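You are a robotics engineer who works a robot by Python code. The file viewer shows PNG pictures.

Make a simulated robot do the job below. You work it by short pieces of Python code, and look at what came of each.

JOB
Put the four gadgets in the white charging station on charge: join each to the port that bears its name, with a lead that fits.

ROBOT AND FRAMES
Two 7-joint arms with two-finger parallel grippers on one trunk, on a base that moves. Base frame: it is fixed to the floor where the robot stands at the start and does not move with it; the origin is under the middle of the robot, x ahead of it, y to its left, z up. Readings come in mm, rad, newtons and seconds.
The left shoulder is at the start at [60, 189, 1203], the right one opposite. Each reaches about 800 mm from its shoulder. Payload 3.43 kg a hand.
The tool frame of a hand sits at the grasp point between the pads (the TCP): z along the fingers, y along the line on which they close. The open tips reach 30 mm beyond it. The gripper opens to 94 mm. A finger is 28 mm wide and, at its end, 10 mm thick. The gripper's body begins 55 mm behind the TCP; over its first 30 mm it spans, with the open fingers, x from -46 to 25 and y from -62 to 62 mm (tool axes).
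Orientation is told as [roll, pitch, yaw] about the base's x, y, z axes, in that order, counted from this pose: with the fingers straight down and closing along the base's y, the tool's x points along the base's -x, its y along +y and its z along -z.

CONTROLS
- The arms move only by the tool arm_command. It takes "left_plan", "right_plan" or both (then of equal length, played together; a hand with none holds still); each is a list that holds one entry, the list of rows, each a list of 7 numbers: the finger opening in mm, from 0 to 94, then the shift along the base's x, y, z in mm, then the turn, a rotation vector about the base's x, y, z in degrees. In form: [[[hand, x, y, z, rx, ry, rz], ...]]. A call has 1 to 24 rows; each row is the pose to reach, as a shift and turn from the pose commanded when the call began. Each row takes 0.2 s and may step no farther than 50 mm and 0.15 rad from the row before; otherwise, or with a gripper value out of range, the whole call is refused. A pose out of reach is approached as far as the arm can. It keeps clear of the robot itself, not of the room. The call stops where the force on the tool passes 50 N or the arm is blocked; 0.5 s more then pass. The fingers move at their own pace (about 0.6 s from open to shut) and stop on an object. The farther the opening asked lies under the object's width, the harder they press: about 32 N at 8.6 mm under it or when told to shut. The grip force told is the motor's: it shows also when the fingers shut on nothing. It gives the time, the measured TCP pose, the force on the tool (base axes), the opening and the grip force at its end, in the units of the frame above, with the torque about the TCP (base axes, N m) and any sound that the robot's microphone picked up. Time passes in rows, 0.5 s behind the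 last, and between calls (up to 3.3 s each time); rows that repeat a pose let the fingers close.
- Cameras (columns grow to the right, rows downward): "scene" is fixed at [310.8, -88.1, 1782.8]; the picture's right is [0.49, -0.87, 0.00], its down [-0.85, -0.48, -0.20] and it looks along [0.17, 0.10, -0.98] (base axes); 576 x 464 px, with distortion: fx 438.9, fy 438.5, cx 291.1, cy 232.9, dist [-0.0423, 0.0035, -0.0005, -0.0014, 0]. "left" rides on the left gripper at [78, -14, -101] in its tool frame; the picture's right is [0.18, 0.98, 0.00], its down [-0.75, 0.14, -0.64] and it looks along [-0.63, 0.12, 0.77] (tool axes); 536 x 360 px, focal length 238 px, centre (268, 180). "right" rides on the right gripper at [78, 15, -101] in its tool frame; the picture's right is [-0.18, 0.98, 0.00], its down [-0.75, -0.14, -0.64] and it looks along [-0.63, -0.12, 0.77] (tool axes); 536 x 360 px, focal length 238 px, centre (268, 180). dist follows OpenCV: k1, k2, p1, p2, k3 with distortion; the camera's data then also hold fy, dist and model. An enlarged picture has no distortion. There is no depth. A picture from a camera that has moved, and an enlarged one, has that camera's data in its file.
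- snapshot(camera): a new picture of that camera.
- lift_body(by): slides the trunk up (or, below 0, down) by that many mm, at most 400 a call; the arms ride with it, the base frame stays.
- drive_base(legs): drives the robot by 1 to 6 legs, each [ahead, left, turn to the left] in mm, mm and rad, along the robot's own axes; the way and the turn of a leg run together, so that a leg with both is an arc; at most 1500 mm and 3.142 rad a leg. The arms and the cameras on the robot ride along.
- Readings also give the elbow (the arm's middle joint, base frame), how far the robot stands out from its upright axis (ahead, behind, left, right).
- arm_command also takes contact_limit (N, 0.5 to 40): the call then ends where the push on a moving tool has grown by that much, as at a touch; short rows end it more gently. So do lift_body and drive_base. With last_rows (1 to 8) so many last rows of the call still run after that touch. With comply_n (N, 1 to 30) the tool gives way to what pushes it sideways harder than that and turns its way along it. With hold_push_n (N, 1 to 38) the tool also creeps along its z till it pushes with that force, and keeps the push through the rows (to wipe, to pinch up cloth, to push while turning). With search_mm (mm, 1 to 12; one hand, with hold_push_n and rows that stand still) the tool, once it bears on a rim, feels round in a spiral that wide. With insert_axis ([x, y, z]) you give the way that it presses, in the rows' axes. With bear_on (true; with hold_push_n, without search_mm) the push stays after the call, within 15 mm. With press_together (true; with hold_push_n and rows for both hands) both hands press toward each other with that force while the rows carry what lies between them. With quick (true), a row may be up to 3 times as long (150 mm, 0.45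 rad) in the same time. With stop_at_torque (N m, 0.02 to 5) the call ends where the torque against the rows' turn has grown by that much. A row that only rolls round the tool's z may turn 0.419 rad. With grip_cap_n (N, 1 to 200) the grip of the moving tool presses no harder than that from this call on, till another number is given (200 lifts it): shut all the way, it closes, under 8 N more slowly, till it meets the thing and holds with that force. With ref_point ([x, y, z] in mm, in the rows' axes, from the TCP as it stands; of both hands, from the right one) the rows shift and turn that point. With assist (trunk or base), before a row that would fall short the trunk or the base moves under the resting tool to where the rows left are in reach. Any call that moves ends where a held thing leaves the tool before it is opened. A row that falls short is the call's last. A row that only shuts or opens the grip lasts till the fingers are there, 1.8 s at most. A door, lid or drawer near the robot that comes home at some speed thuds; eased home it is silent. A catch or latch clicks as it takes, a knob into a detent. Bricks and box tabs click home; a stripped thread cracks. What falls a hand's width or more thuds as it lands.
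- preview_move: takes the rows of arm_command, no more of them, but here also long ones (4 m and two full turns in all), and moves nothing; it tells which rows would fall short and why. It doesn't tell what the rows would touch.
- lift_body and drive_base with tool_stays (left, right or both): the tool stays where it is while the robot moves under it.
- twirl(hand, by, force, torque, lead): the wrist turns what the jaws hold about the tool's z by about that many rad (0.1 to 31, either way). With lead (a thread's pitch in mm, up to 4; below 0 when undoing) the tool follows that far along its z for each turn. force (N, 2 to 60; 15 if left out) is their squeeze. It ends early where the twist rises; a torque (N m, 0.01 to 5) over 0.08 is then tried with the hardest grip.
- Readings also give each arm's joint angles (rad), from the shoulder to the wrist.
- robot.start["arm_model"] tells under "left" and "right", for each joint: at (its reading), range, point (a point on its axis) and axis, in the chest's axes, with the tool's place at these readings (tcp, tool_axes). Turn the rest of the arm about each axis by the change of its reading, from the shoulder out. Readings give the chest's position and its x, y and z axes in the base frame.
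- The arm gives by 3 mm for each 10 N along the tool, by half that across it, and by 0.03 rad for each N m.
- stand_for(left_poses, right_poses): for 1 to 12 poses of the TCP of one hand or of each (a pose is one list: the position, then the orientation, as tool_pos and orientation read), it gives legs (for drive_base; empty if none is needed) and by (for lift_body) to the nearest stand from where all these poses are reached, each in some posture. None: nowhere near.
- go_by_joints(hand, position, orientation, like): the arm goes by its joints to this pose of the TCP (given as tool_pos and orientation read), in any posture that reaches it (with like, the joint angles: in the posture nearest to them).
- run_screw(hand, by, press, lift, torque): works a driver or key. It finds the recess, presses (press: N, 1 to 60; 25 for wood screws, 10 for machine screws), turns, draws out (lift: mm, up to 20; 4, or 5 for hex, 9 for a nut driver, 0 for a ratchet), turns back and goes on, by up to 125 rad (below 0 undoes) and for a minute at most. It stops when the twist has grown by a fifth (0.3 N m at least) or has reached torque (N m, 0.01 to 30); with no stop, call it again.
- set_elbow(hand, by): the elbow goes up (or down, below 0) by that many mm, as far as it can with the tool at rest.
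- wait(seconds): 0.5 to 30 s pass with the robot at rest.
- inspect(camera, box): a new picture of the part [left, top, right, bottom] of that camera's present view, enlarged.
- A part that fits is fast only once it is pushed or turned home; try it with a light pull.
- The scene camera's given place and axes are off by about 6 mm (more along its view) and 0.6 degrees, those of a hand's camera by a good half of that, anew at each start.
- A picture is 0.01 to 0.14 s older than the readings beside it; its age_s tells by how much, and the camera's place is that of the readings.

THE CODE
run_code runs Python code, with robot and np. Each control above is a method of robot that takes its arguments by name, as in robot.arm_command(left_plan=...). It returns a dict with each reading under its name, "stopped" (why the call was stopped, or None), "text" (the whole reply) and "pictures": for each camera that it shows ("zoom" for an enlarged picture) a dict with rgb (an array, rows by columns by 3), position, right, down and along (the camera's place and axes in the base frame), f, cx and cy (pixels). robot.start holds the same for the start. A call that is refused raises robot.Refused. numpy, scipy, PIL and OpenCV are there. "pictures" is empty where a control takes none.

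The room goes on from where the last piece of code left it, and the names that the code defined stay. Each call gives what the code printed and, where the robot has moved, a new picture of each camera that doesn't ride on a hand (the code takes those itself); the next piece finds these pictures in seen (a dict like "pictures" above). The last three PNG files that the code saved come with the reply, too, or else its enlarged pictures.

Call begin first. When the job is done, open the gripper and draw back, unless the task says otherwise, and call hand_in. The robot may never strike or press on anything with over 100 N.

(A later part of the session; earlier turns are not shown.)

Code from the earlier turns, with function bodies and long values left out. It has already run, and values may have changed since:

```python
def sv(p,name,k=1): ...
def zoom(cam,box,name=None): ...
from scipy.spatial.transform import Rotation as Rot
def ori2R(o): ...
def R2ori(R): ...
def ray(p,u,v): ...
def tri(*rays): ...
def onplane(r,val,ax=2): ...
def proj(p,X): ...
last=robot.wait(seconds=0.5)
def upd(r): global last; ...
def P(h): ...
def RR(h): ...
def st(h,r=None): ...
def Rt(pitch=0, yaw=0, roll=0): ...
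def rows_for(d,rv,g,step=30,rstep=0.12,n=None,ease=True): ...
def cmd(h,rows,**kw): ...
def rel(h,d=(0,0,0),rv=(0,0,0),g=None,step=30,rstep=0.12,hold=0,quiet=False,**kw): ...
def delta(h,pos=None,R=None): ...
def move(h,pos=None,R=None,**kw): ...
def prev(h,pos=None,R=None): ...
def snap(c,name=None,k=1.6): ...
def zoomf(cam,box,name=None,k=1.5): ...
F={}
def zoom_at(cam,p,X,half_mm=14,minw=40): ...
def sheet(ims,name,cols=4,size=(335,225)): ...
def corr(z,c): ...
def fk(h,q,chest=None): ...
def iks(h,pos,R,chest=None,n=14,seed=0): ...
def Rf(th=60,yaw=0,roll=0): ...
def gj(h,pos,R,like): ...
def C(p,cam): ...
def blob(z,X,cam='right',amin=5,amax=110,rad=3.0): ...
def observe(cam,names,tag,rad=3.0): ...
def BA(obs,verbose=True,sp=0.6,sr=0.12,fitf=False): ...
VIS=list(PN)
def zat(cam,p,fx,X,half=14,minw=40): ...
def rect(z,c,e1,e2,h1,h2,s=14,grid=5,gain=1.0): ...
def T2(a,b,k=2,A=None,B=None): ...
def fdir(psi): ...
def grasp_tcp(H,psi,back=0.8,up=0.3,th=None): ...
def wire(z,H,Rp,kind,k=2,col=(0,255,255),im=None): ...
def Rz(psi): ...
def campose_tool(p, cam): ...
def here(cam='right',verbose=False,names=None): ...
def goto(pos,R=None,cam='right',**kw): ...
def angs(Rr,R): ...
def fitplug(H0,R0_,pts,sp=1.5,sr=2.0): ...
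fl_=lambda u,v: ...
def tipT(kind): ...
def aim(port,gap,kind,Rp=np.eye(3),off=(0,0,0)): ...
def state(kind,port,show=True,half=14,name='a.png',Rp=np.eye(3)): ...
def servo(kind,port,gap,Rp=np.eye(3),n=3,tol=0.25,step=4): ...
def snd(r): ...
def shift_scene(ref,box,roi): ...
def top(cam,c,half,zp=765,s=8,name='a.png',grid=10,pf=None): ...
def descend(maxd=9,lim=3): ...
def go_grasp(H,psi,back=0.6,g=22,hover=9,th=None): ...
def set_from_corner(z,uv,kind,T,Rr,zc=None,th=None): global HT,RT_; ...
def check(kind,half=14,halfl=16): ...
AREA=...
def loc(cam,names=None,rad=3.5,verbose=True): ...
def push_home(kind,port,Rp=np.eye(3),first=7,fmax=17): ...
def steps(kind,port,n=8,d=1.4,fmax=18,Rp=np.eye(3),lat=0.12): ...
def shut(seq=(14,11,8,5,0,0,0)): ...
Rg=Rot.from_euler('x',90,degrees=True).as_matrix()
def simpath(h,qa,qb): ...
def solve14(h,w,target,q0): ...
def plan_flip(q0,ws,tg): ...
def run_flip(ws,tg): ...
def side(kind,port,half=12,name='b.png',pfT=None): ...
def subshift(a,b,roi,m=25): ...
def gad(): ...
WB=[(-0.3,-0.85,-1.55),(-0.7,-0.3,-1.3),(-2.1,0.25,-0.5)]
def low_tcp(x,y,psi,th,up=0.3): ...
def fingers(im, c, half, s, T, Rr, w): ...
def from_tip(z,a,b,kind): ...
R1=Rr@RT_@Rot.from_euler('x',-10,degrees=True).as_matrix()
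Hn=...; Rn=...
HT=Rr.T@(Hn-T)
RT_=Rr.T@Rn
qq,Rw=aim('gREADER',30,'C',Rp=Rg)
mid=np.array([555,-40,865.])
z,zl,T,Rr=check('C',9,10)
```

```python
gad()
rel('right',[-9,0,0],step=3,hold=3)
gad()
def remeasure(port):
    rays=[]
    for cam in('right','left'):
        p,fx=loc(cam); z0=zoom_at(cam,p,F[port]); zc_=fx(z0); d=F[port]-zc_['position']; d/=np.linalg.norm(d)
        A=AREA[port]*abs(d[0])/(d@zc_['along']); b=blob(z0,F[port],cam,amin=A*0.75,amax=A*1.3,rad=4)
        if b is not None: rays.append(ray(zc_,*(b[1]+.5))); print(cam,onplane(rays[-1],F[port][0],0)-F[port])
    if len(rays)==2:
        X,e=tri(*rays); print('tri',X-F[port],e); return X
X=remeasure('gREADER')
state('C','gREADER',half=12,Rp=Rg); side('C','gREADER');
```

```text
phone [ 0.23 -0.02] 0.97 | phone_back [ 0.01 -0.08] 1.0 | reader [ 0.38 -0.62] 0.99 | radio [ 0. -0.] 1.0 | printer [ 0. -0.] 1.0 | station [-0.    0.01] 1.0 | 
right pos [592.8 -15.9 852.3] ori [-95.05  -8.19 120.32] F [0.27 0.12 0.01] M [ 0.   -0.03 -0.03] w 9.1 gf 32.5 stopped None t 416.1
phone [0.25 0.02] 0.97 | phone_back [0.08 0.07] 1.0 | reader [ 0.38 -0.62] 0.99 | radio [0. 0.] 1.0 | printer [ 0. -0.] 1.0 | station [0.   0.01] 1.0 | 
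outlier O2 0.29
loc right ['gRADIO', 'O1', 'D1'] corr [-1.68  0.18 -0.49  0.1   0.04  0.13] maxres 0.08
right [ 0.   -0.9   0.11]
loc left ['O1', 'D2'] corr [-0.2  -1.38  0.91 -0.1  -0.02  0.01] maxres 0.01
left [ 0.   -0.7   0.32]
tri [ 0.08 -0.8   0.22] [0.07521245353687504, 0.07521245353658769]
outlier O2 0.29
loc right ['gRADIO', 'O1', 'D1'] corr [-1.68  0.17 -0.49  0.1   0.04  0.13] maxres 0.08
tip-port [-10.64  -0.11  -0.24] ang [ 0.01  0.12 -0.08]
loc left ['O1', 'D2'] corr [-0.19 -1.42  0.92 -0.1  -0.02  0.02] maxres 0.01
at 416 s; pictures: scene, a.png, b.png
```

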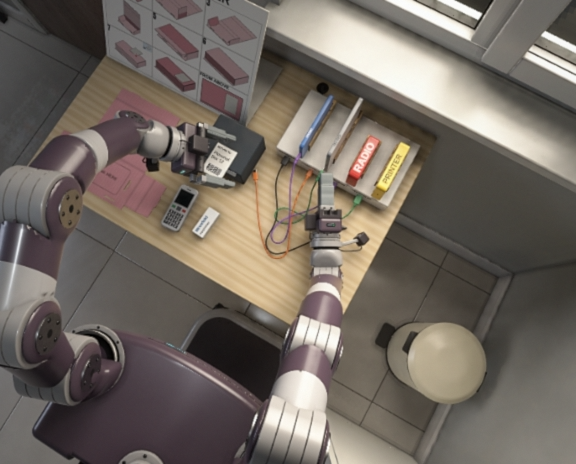

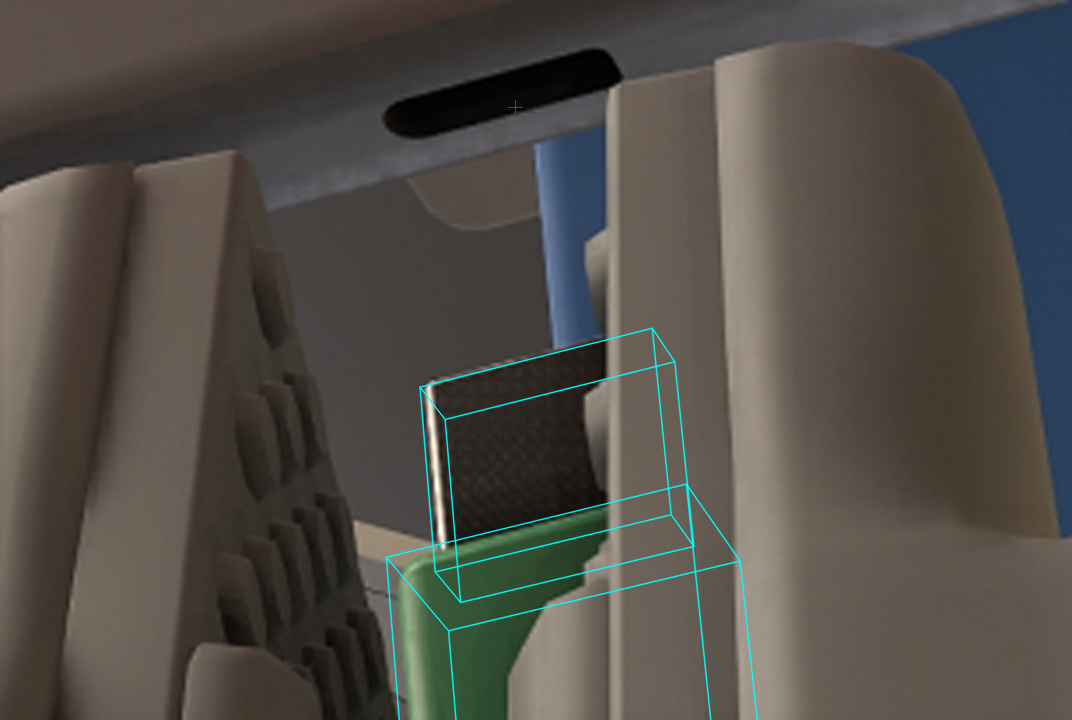

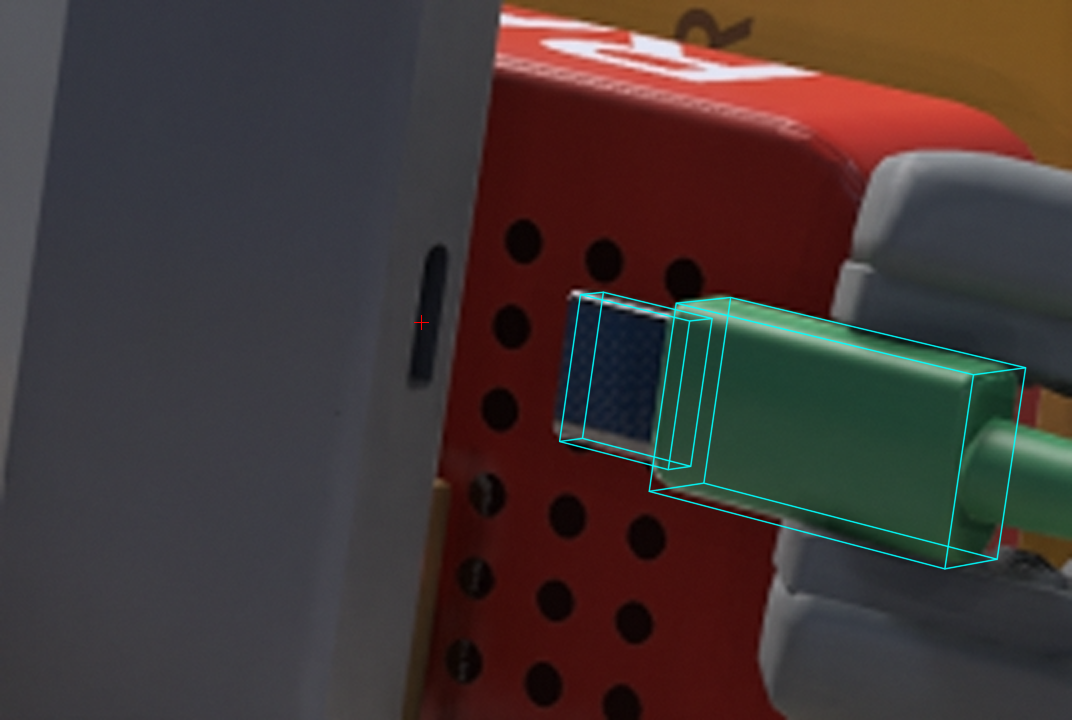

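```python
F['gREADER']=F['gREADER']+[0.08,-0.8,0.15]
p,fx,T,Rr=here(); HT=HT+Rr.T@np.array([0.2,0.4,-0.05])
VIS.remove('O2')
servo('C','gREADER',5,Rp=Rg,n=1)
servo('C','gREADER',2.0,Rp=Rg,tol=0.25,n=3)
state('C','gREADER',half=10,Rp=Rg); side('C','gREADER');
```

```text
tip-port [-10.52   1.1   -0.44] ang [ 0.01  0.12 -0.08]
tip-port [-5.39  0.11  0.29] ang [-0.02  0.24 -0.03]
tip-port [-1.68 -0.01  0.22] ang [-0.    0.13  0.03]
loc right ['gRADIO', 'O1', 'D1'] corr [-0.33  0.06 -0.89  0.14  0.03  0.09] maxres 0.07
tip-port [-1.68 -0.01  0.22] ang [-0.    0.13  0.03]
loc left ['O1', 'D2'] corr [-0.23 -1.45  0.94 -0.11 -0.02  0.01] maxres 0.01
at 417 s; pictures: scene, a.png, b.png
```

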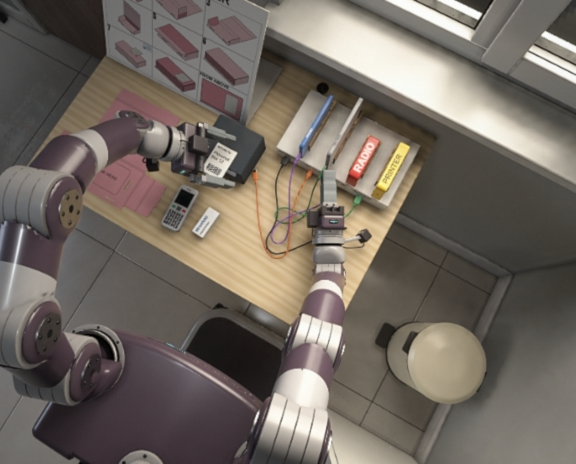

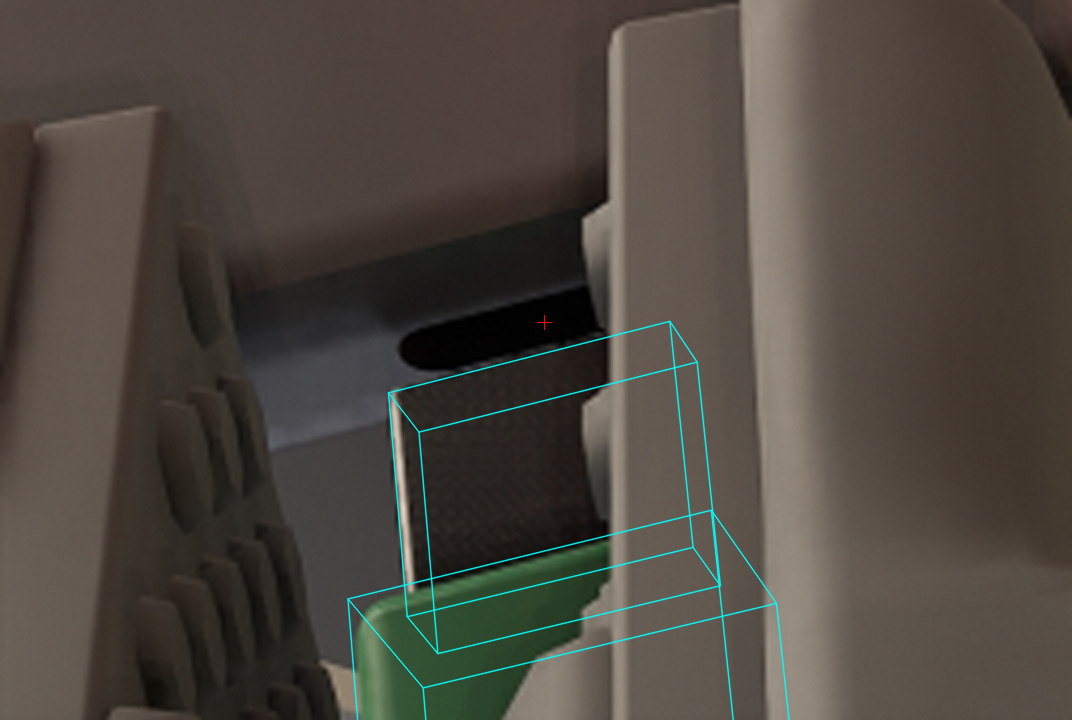

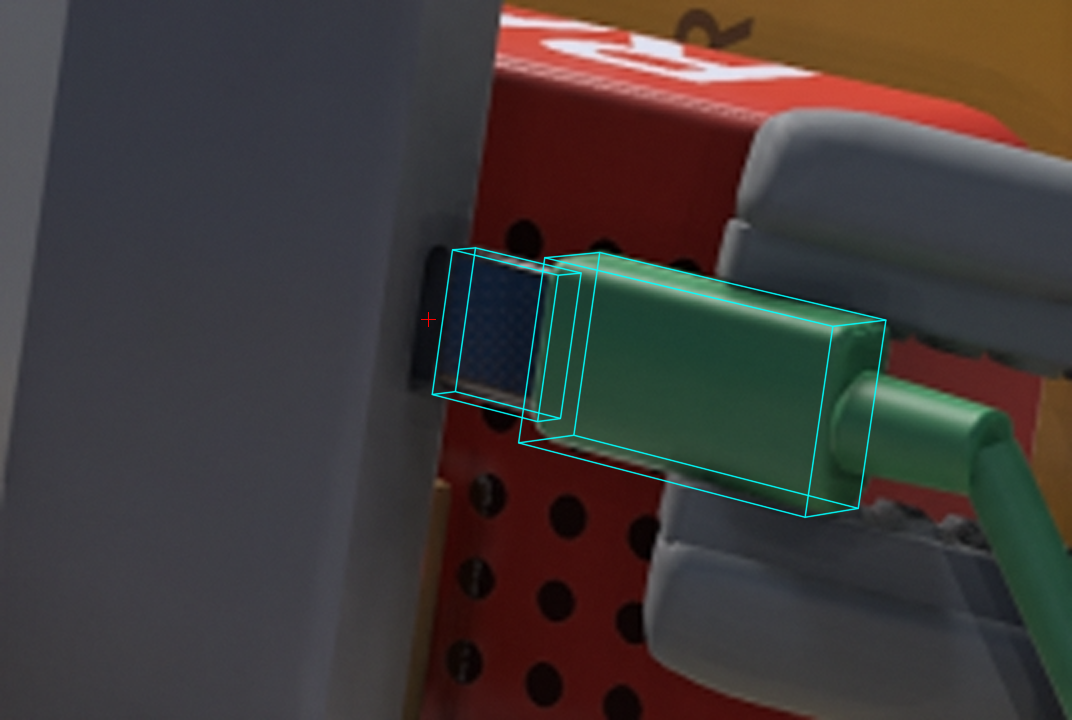

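```python
r=rel('right',[3.0,0,-0.1],step=0.5,hold=2); state('C','gREADER',show=False,Rp=Rg)
steps('C','gREADER',n=3,Rp=Rg); gad()
state('C','gREADER',half=10,Rp=Rg); side('C','gREADER');
```

```text
right pos [604.6 -18.9 851.7] ori [-95.05  -8.08 120.49] F [-3.61  0.59 -0.38] M [-0.01 -0.03  0.07] w 9.1 gf 31.9 stopped None t 419.2
tip-port [ 0.26 -0.21  0.  ] ang [-0.01  0.24  0.11]
F [-5.17 -0.08  0.17] tip-port [ 1.24  0.25 -0.04] ang [0.   0.16 0.29]
F [-7.94  0.49  0.85] tip-port [ 1.87  0.25 -0.12] ang [0.01 0.18 0.45]
F [-10.07   0.41   1.55] tip-port [ 2.1  -0.24 -0.35] ang [0.12 0.07 0.38]
phone [0.24 0.01] 0.97 | phone_back [0.05 0.02] 1.0 | reader [ 0.45 -0.69] 0.98 | radio [ 0. -0.] 1.0 | printer [ 0. -0.] 1.0 | station [0.   0.01] 1.0 | 
loc right ['gRADIO', 'O1', 'D1'] corr [-0.72  0.82  0.63  0.22  0.01  0.06] maxres 0.08
tip-port [ 2.1  -0.25 -0.35] ang [0.12 0.07 0.38]
outlier gRADIO 1.43
loc left ['O1', 'D2'] corr [-0.2  -1.45  0.98 -0.1  -0.02  0.01] maxres 0.01
at 423 s; pictures: scene, a.png, b.png
```

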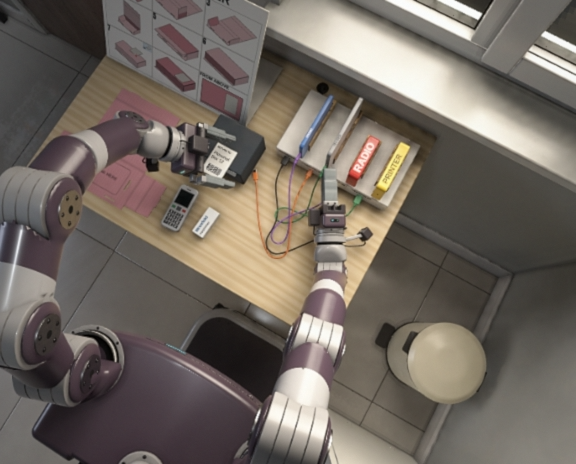

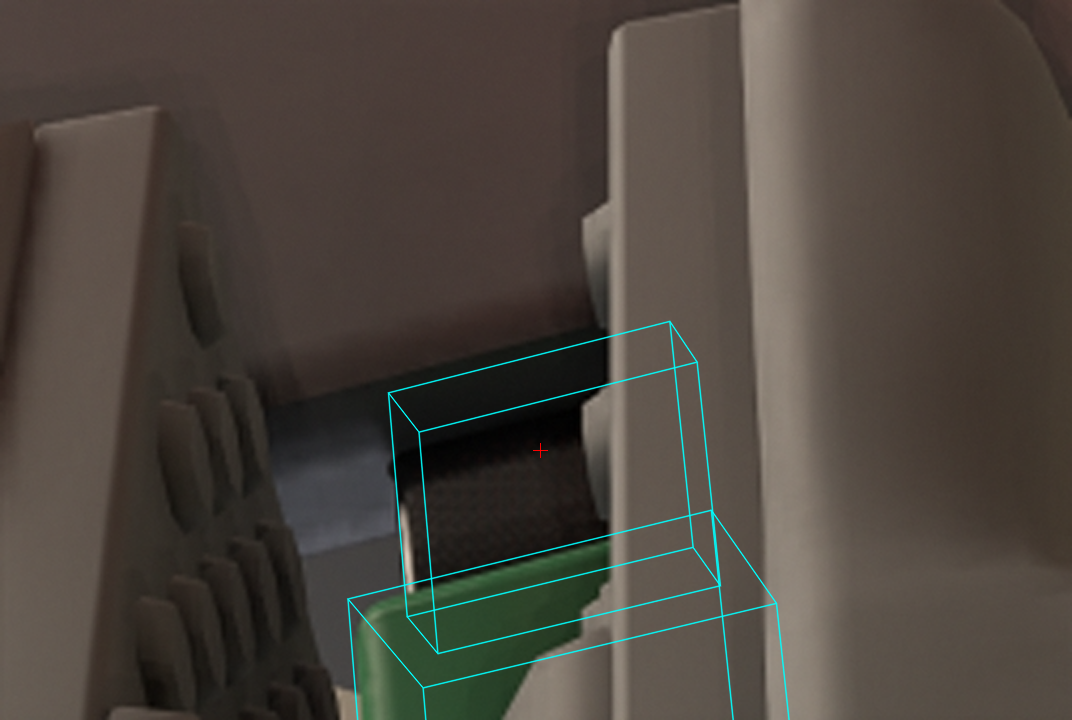

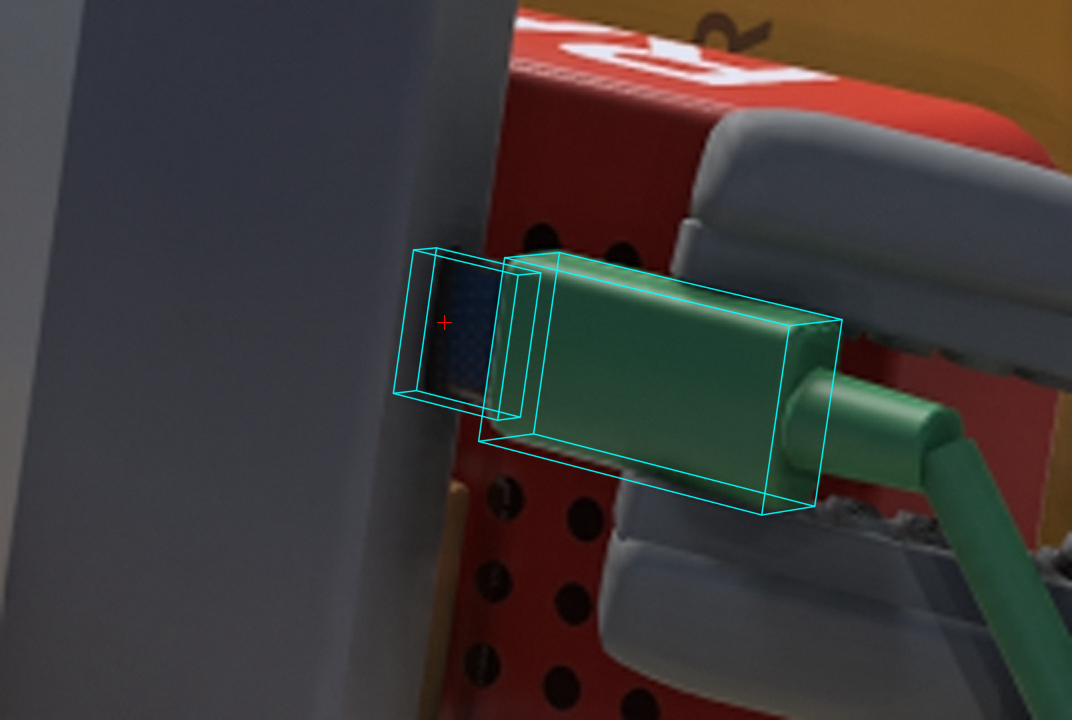

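```python
print(steps('C','gREADER',n=7,Rp=Rg)); gad()
state('C','gREADER',half=10,Rp=Rg); side('C','gREADER');
```

```text
F [-10.3   -0.05   0.62] tip-port [ 2.19 -0.06 -0.26] ang [0.05 0.15 0.43]
F [-13.81   0.11   1.28] tip-port [ 2.71 -0.09 -0.27] ang [0.04 0.04 0.61]
F [-14.91  -0.13   0.96] tip-port [ 3.21  0.57 -0.29] ang [0.03 0.06 0.7 ]
F [-16.46   0.36   1.27] tip-port [ 3.77  0.61 -0.3 ] ang [-0.02  0.07  0.86]
['heard: snap']
F [-14.08   0.2    1.31] tip-port [ 7.47  1.21 -0.22] ang [-0.08  0.19  0.78]
True
phone [0.24 0.01] 0.97 | phone_back [0.05 0.02] 1.0 | reader [ 1.   -0.04] 0.94 | radio [0. 0.] 1.0 | printer [ 0. -0.] 1.0 | station [0.   0.01] 1.0 | 
loc right ['gRADIO', 'O1', 'D1'] corr [-0.46 -0.52 -0.71  0.06  0.04  0.23] maxres 0.06
tip-port [ 7.47  1.21 -0.22] ang [-0.08  0.19  0.78]
loc left ['O1'] corr [ 0.23 -0.22  1.74 -0.05 -0.04  0.  ] maxres 0.01
at 428 s; pictures: scene, a.png, b.png
```

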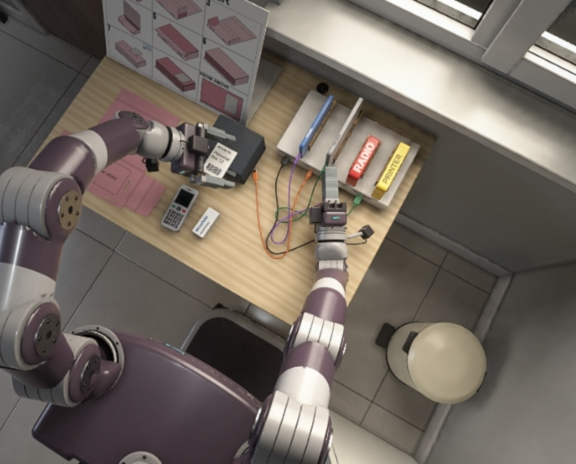

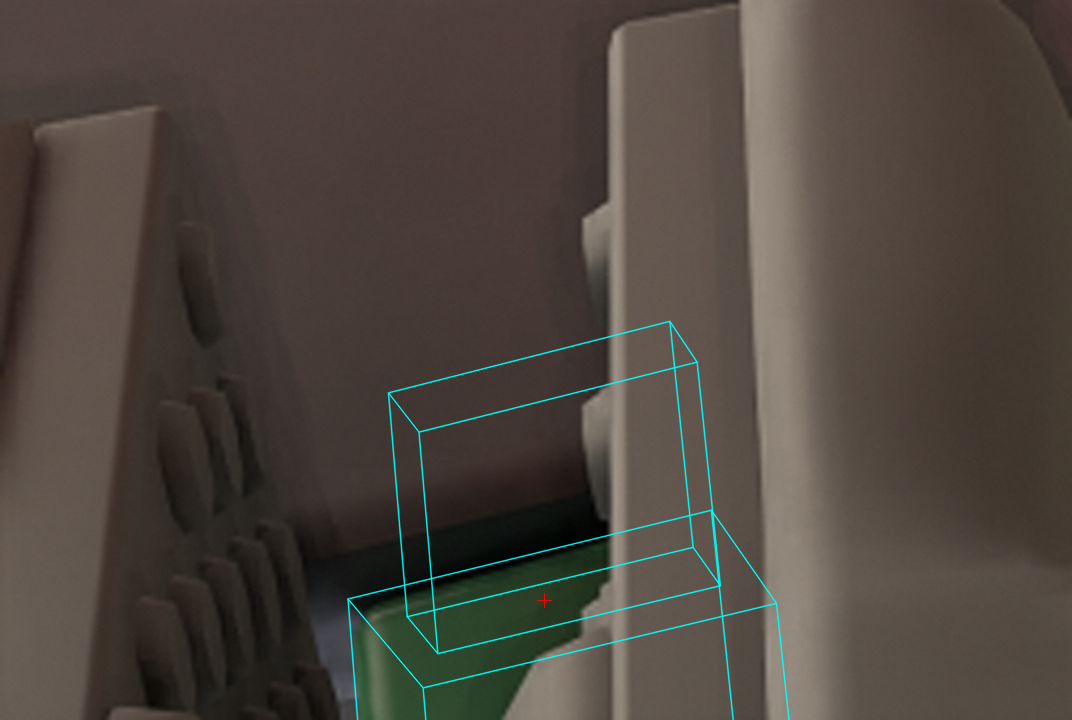

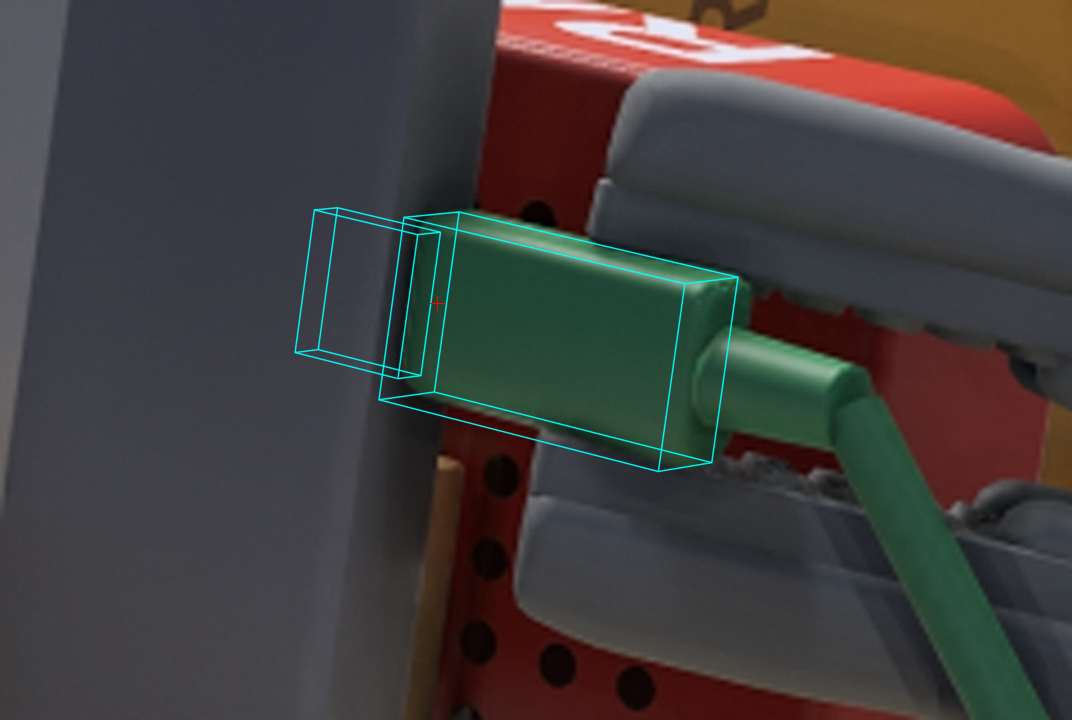

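```python
r=rel('right',[0.8,0,0],step=0.4,hold=2); snd(r)
r=rel('right',[-4.5,-0.3,0],step=1,hold=2); snd(r)
r=rel('right',g=22,hold=3); snd(r)
rel('right',[-16,-14,0],step=4)
rel('right',[-25,-30,12],step=8)
rel('right',[-30,-120,50],step=15)
gad()
zoomf('scene',[220,130,400,300],'b.png',1.8);
pl,fl=loc('left'); sv({'rgb':zat('left',pl,fl,F['gREADER']-[15,0,5],35)['rgb'][::-1,::-1]},'a.png',1.6)
```

```text
right pos [612.3 -18.8 851.4] ori [-95.17  -8.02 121.18] F [-14.66   0.26   0.98] M [ 0.   -0.09  0.36] w 9.1 gf 32.2 stopped None t 428.9
right pos [612.1 -18.8 851.4] ori [-95.05  -8.08 120.55] F [-6.75  0.3  -0.24] M [ 0.01 -0.01  0.18] w 9.1 gf 31.5 stopped None t 430.4
right pos [612.  -18.8 851.3] ori [-94.94  -8.08 120.55] F [0.05 0.07 0.04] M [ 0.02  0.01 -0.01] w 22.5 gf 0.0 stopped None t 432.0
right pos [598.1 -32.5 853.7] ori [-95.17  -8.08 120.66] F [-0.5  0.1  0.3] M [ 0.04 -0.03  0.03] w 22.5 gf 0.0 stopped None t 433.7
right pos [572.2 -61.7 864.7] ori [-95.17  -8.19 120.66] F [-0.6  0.   0. ] M [-0.02 -0.01  0.04] w 22.5 gf 0.1 stopped None t 435.2
right pos [ 543.3 -183.6  914.8] ori [-95.17  -8.19 120.66] F [ 0.7  0.  -0.7] M [-0.01  0.01 -0.02] w 22.5 gf 0.1 stopped None t 437.6
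phone [0.24 0.01] 0.97 | phone_back [0.06 0.02] 1.0 | reader [ 0.38 -0.87] 0.97 | radio [ 0. -0.] 1.0 | printer [0. 0.] 1.0 | station [0.01 0.02] 1.0 | 
loc left ['gPRINTER', 'O1'] corr [ 1.   -1.09  1.4   0.03 -0.04  0.09] maxres 0.02
at 438 s; pictures: scene, b.png, a.png
```

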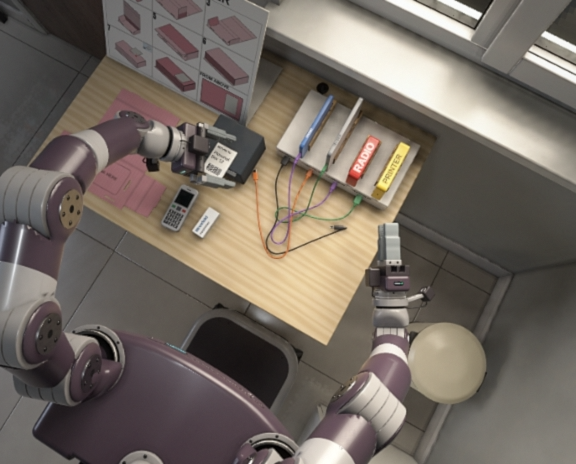

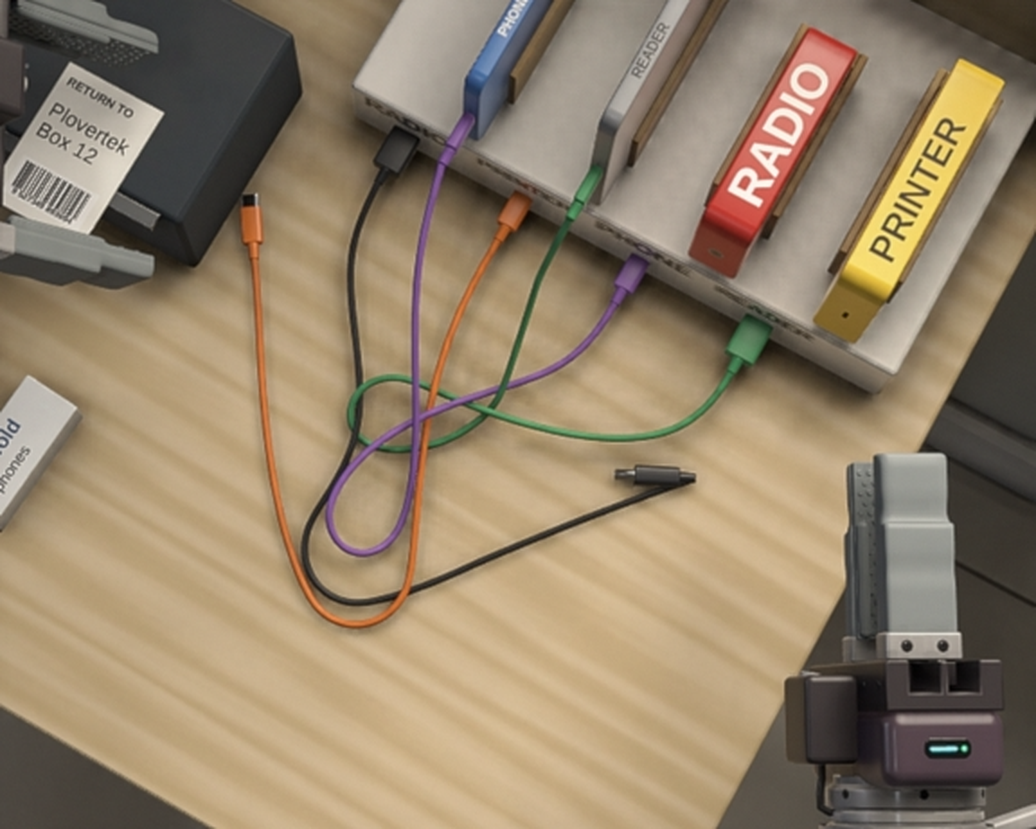

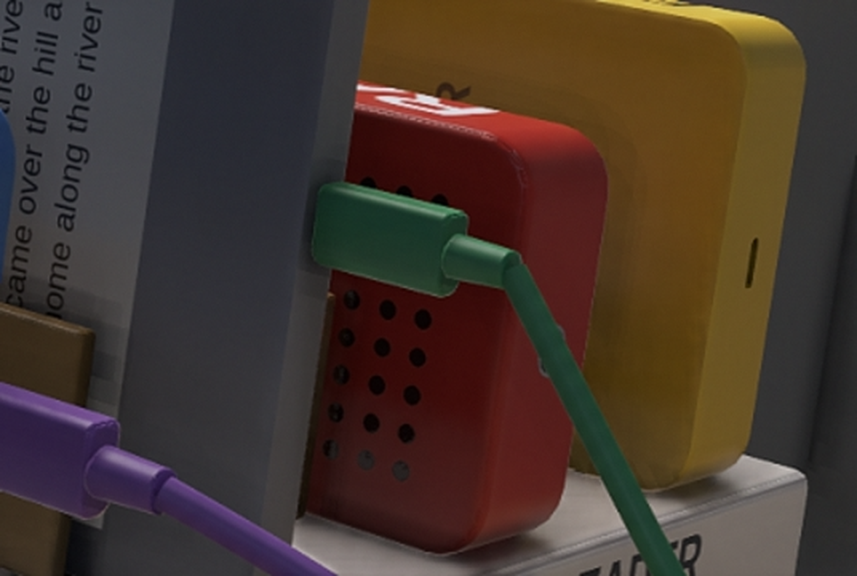

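```python
move('right',[520,-100,930],Rot.from_euler('x',90,degrees=True).as_matrix()@Rf(65),step=15)
run_flip(WB,[(520,-80,940),(520,-70,950),(520,-65,950)])
move('right',[510,-85,875],Rf(52,-5),g=94,step=15); print(last['right_joint angles'])
VIS[:]=['gRADIO','gPRINTER','O1','D1','O2','D2']
zt,_=top('right',[550,-88],36,zp=769,s=10,name='a.png',pf=loc('right'))
move('right',[520,-330,930],Rf(65,-40))
for yaw in(120,50,-25): print(yaw,iks('left',np.array([550,-85,795.]),Rt(0,yaw),n=8))
```

```text
right pos [518.6 -99.9 930.2] ori [-89.61  -0.06 114.88] F [ 0.  -0.1 -0.7] M [-0.01  0.02  0.  ] w 22.5 gf 0.1 stopped None t 439.3
right pos [520.8 -79.2 938.2] ori [-63.14   3.5  113.73] F [ 0.2 -0.6  0.5] M [-0.01  0.03  0.01] w 22.5 gf 0.1 stopped None t 440.8
[-0.138, -0.199, 1.424, 1.41, -0.382, -0.62, -1.436] [1.6, 0.6, 1074.6]
right pos [520.2 -68.9 950.4] ori [-43.14   7.73 124.27] F [-0.1 -0.4 -0.2] M [ 0.02 -0.02 -0.02] w 22.5 gf 0.0 stopped None t 442.5
[-0.168, 0.023, 0.911, 1.597, -0.983, -0.237, -1.009] [1.9, 0.5, 1074.6]
right pos [519.3 -64.9 949.5] ori [-11.86  38.16 161.75] F [-0.5 -0.1  0.6] M [-0.01  0.    0.  ] w 22.5 gf 0.0 stopped None t 444.2
[-0.358, 0.012, 0.944, 1.504, -1.497, 0.22, -1.117] [1.9, 0.7, 1074.6]
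right pos [511.2 -85.7 876.2] ori [ -0.92  52.08 174.64] F [-0.2 -0.3  0.5] M [-0.04  0.02 -0.02] w 94.0 gf 0.0 stopped None t 445.9
[-0.384, -0.136, 1.56, 1.173, -2.257, 0.471, -0.52]
loc right ['gRADIO', 'gPRINTER', 'O1', 'D1', 'O2', 'D2'] corr [ 0.94 -0.37 -0.19 -0.01  0.04 -0.02] maxres 0.14
right pos [ 519.  -329.9  928.8] ori [  0.97  65.15 140.49] F [ 0.2  0.1 -0.3] M [-0.01  0.01  0.03] w 94.0 gf 0.1 stopped None t 448.2
120 []
50 []
-25 []
at 448 s; pictures: scene, a.png
```

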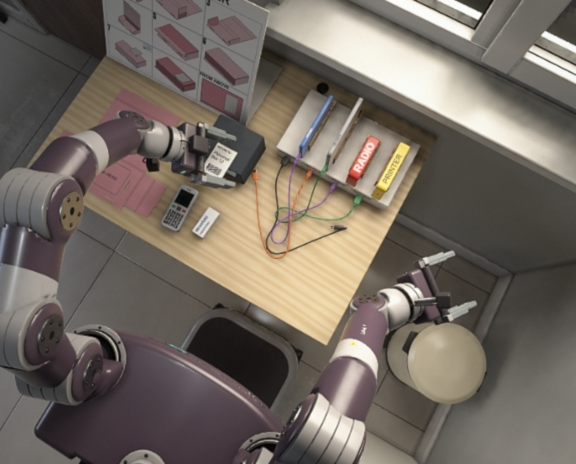

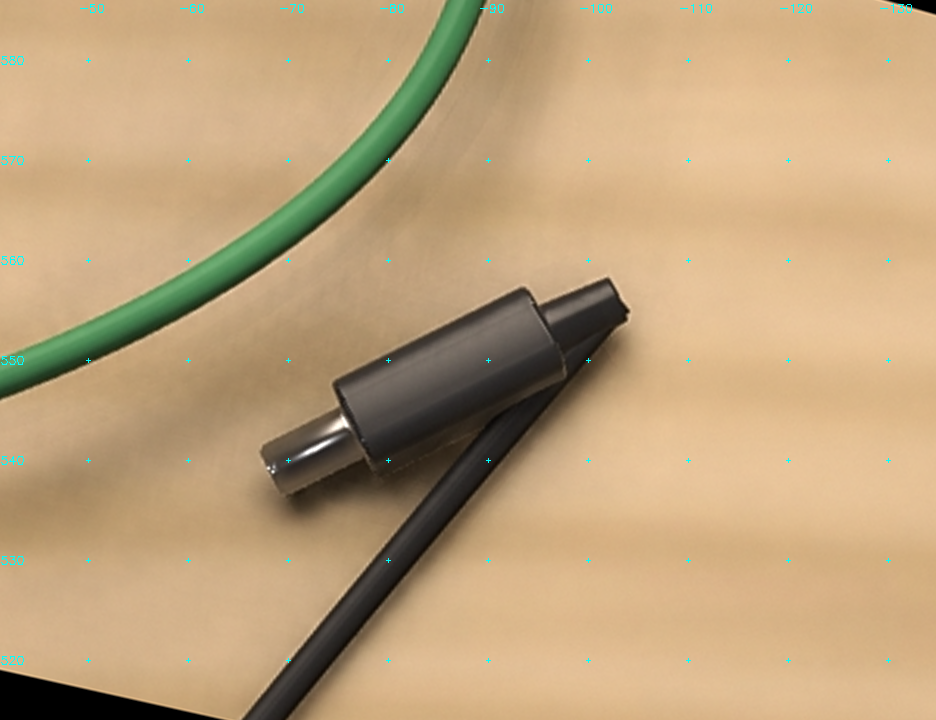

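```python
cB=np.array([548.3,-85.5,0]); pivot=np.array([556.3,-103.0,0])
move('right',[530,-130,910],Rf(55,-35),g=17,step=20)
prev('right',[cB[0],cB[1],860],Rf(0,-63))
move('right',[cB[0]-8,cB[1]-8,870],Rf(0,-63),step=15); print(last['right_joint angles'])
move('right',[cB[0],cB[1],815],Rf(0,-63),step=10,hold=1)
p,fx,T,Rr=here(verbose=True); print(T)
z=zat('right',p,fx,[548,-85,768],30); sv(z,'a.png',1.6)
zoomf('scene',[290,170,390,270],'b.png',1.5);
```

```text
right pos [ 529.5 -129.4  910.5] ori [ -0.06  55.06 144.84] F [ 0.3 -0.4  1.1] M [ 0.02  0.   -0.02] w 16.8 gf 0.0 stopped None t 451.0
every row is in reach
right pos [542.  -93.6 870.3] ori [ -0.06  -0.06 117.06] F [-1.   0.2  0.1] M [0.01 0.01 0.01] w 16.8 gf 0.0 stopped None t 453.3
[-0.194, 0.656, 0.539, 1.063, 0.003, 0.88, -1.852]
right pos [547.7 -85.7 814.6] ori [ -0.06   0.06 117.06] F [-0.3  1.2  0.2] M [-0.03 -0.02  0.  ] w 16.8 gf 0.1 stopped None t 454.9
loc right ['gRADIO', 'O2', 'D2'] corr [ 0.64 -0.23 -0.64  0.09  0.11  0.09] maxres 0.17
[548.27 -87.57 815.06]
at 455 s; pictures: scene, a.png, b.png
```

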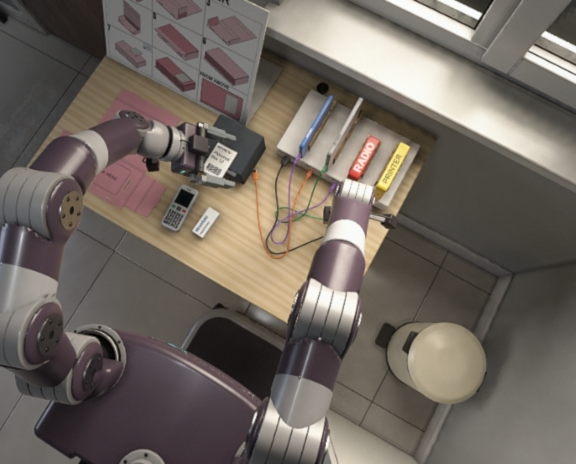

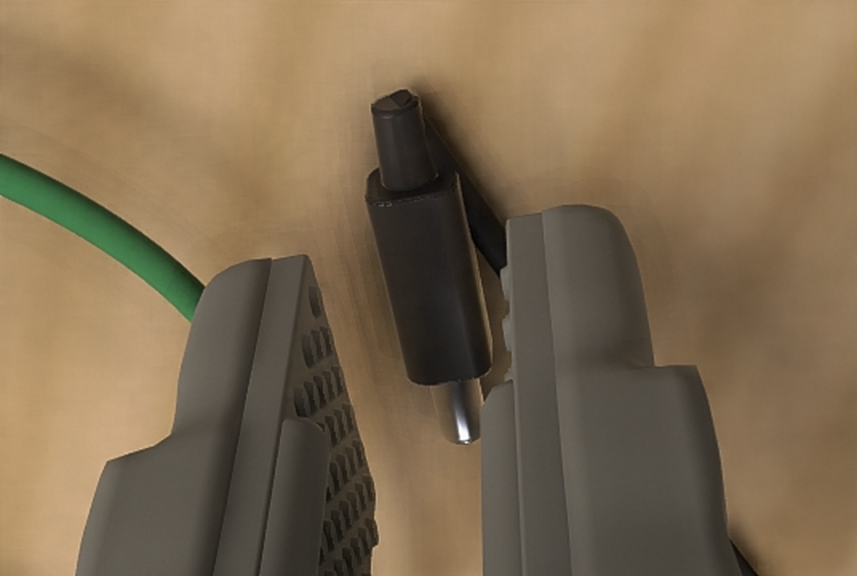

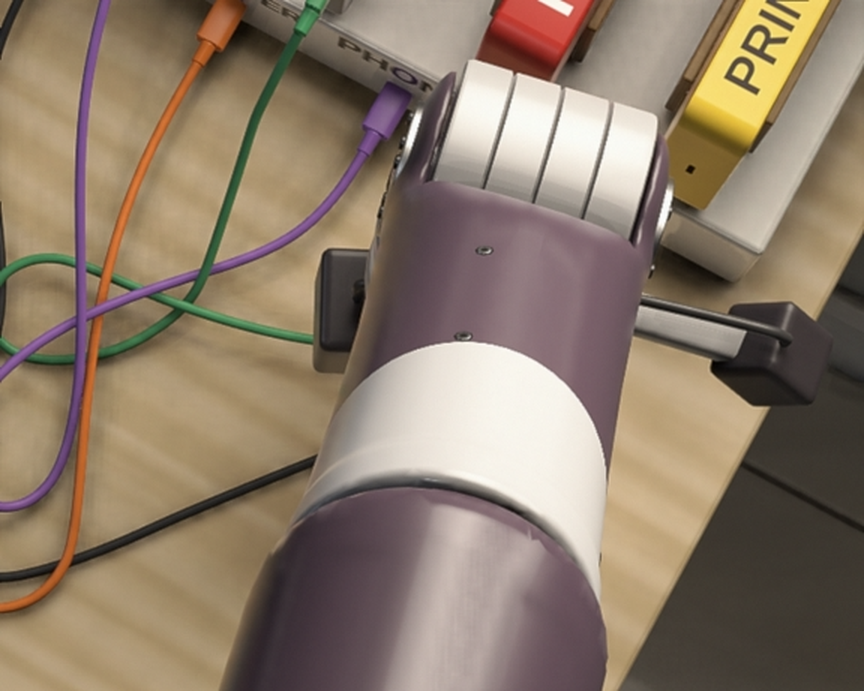

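```python
rel('right',[0,1.5,-13],step=3)
rel('right',[0,0,-7],step=0.7,contact_limit=3,hold=1)
p,fx,T,Rr=here(); print(T); sv(zat('right',p,fx,[548,-85,768],30),'a.png',1.6)
shut((13,10,7,4,0,0,0))
rel('right',[0,0,24],step=4)
p,fx,T,Rr=here(); print(T); sv(zat('right',p,fx,T-[0,0,28],36),'b.png',1.6)
```

```text
right pos [546.7 -83.9 801.6] ori [ -0.06   0.06 117.06] F [-0.8 -0.3  0.6] M [ 0.   -0.03 -0.01] w 16.8 gf 0.1 stopped None t 456.1
right pos [547.4 -83.8 795.2] ori [ -0.06   0.06 117.06] F [ 0.4 -0.4  0.4] M [ 0.02 -0.01  0.01] w 16.8 gf 0.1 stopped None t 458.5
[547.89 -85.24 794.91]
right pos [547.5 -83.8 795.5] ori [  0.06   0.06 117.06] F [-0.04 -0.11  0.13] M [ 0.03 -0.01  0.02] w 8.4 gf 14.2 stopped None t 465.1
right pos [547.8 -83.3 819.3] ori [  0.06   0.06 117.06] F [0.6 0.  0.1] M [ 0.01 -0.02  0.  ] w 8.4 gf 14.2 stopped None t 466.7
[548.39 -85.01 818.39]
at 467 s; pictures: scene, a.png, b.png
```

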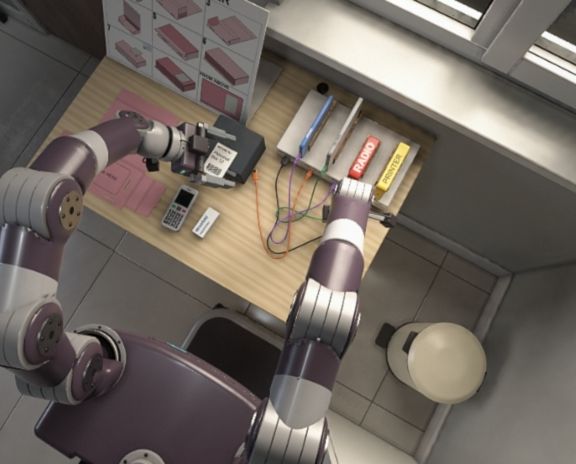

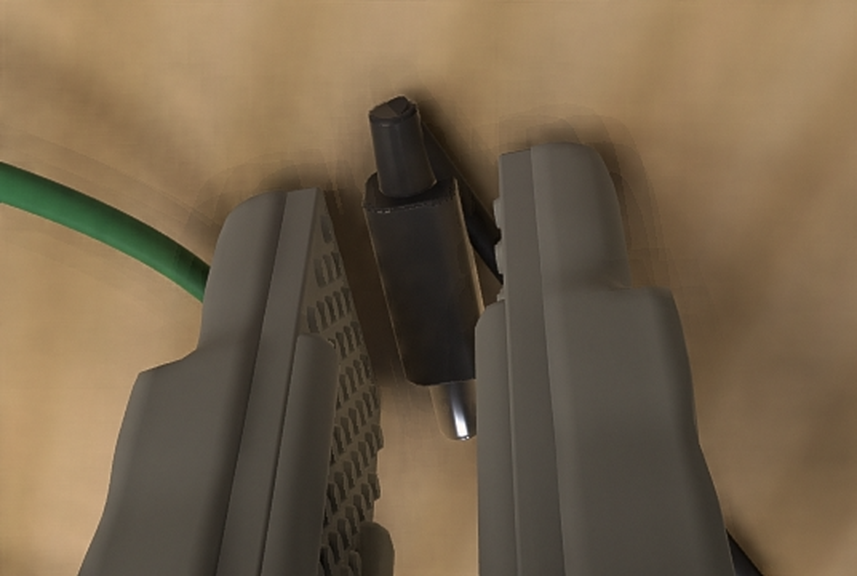

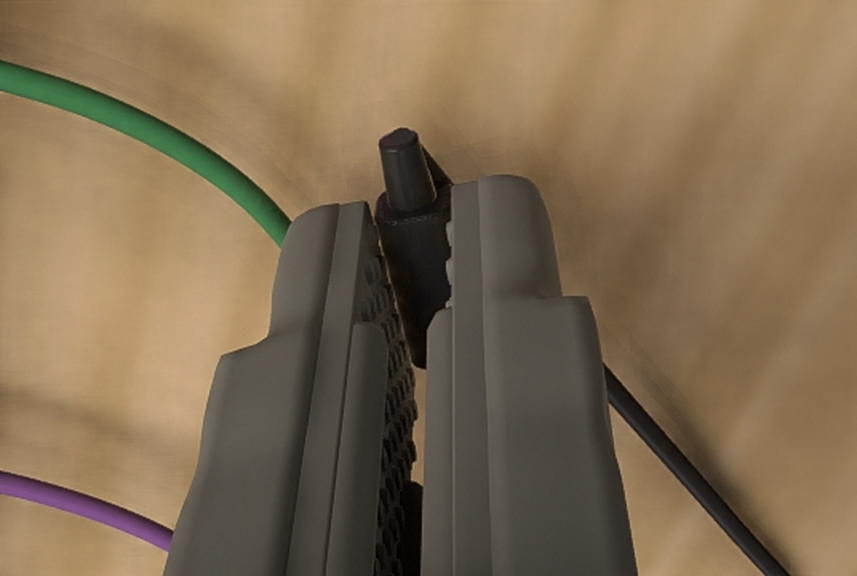

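```python
r0=cB-pivot; r0[2]=0
for a0,a1 in((0,-75),(-75,-147)):
    rows=[]
    for a in np.linspace(a0,a1,13)[1:]:
        d=Rz(a)@r0-Rz(a0)@r0; rows.append([0,*d,0,0,a-a0])
    r=cmd('right',rows); st('right')
    if r['stopped']: break
rel('right',[0,0,-20],step=3)
rel('right',[0,0,-6],step=0.6,contact_limit=2.5)
p,fx,T,Rr=here(); print(T); sv(zat('right',p,fx,T-[10,-5,28],40),'a.png',1.6)
```

```text
right pos [569.8 -88.8 818.7] ori [-0.11 -0.23 42.11] F [-0.5  0.3  0.4] M [-0.02  0.    0.02] w 8.4 gf 14.3 stopped None t 469.7
right pos [ 572.  -111.7  818.9] ori [ -0.29   0.17 -30.08] F [-0.4  0.4 -0.6] M [-0.01  0.01 -0.01] w 8.4 gf 14.3 stopped None t 472.5
right pos [ 572.3 -112.8  798.4] ori [ -0.29   0.11 -30.02] F [-0.6  0.2  0.5] M [-0.03  0.01  0.  ] w 8.4 gf 13.9 stopped None t 474.2
right pos [ 572.4 -111.4  794.1] ori [ -0.29   0.11 -30.02] F [ 0.2  0.2 -0.3] M [-0.03 -0.04  0.  ] w 8.4 gf 14.1 stopped stopped in row 10 (right hand): the force on the tool changed by as much as was asked; the commanded pose now lies on the row's line, as far along as the tool got t 476.7
[ 572.4  -113.26  795.06]
at 477 s; pictures: scene, a.png
```

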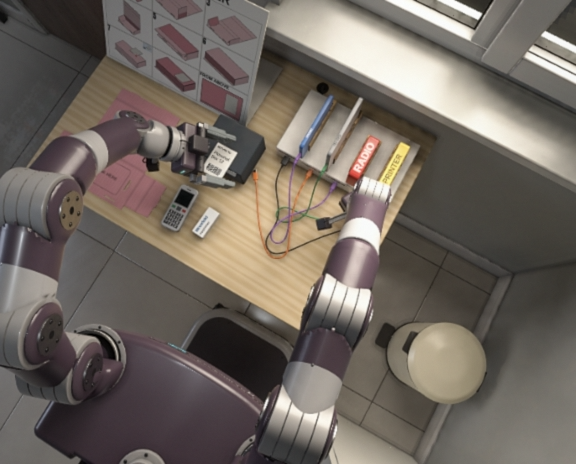

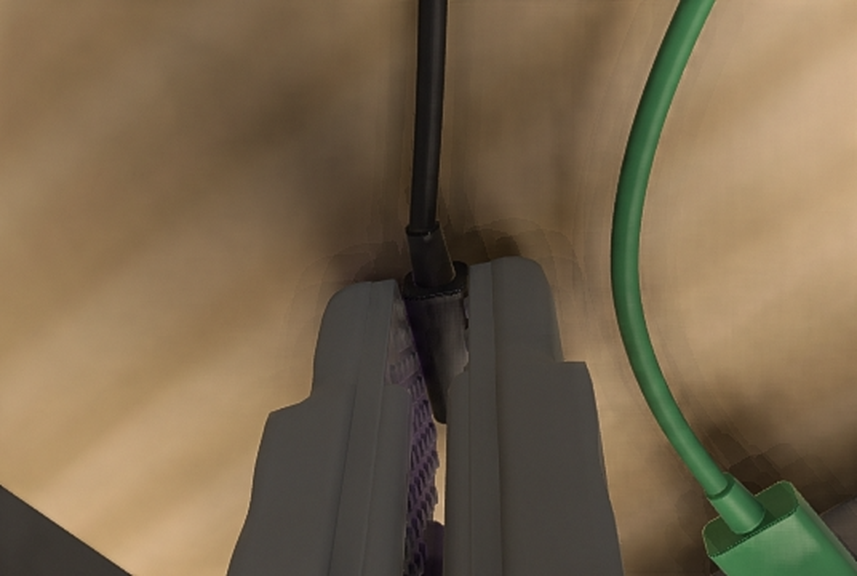

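```python
rel('right',g=20,hold=3,grip_cap_n=200)
rel('right',[0,0,30],step=6)
rel('right',[-35,-10,50],step=15)
rel('right',rv=[0,0,np.radians(150)],rstep=0.14)
print(last['right_joint angles'])
prev('right',[535,-100,870],Rf(52,-28))
move('right',[535,-100,870],Rf(52,-28),g=80); print(last['right_joint angles'])
zt,_=top('right',[572,-112],30,zp=769.4,s=12,name='a.png',grid=5,pf=loc('right'))
```

```text
right pos [ 572.1 -112.8  796.2] ori [ -0.29   0.11 -29.97] F [-0.38  0.07 -0.24] M [ 0.02  0.02 -0.01] w 19.7 gf 0.2 stopped None t 477.9
right pos [ 572.6 -111.6  824.5] ori [ -0.29   0.11 -29.97] F [-0.4 -0.6  0.5] M [ 0.02  0.03 -0.01] w 19.7 gf 0.0 stopped None t 479.3
right pos [ 536.2 -122.4  876.9] ori [ -0.29   0.   -29.97] F [-0.1  0.3  0.4] M [-0.01  0.02  0.  ] w 19.7 gf 0.0 stopped None t 480.7
right pos [ 537.9 -121.9  876.1] ori [  0.06  -0.23 119.98] F [-0.5  0.9 -0.2] M [0.01 0.01 0.03] w 19.7 gf 0.0 stopped None t 484.9
[-0.138, 0.63, 0.513, 1.138, 0.003, 0.86, -1.957]
every row is in reach
right pos [534.5 -99.6 869.7] ori [ -0.57  52.37 151.83] F [ 0.5 -1.  -0.8] M [0.03 0.01 0.  ] w 80.0 gf 0.0 stopped None t 487.1
[-0.461, 0.199, 1.279, 1.096, -1.674, 0.698, -0.731]
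loc right ['gRADIO', 'gPRINTER', 'O1', 'D1', 'O2', 'D2'] corr [ 0.54 -0.86 -1.02  0.02  0.03 -0.05] maxres 0.09
at 487 s; pictures: scene, a.png
```

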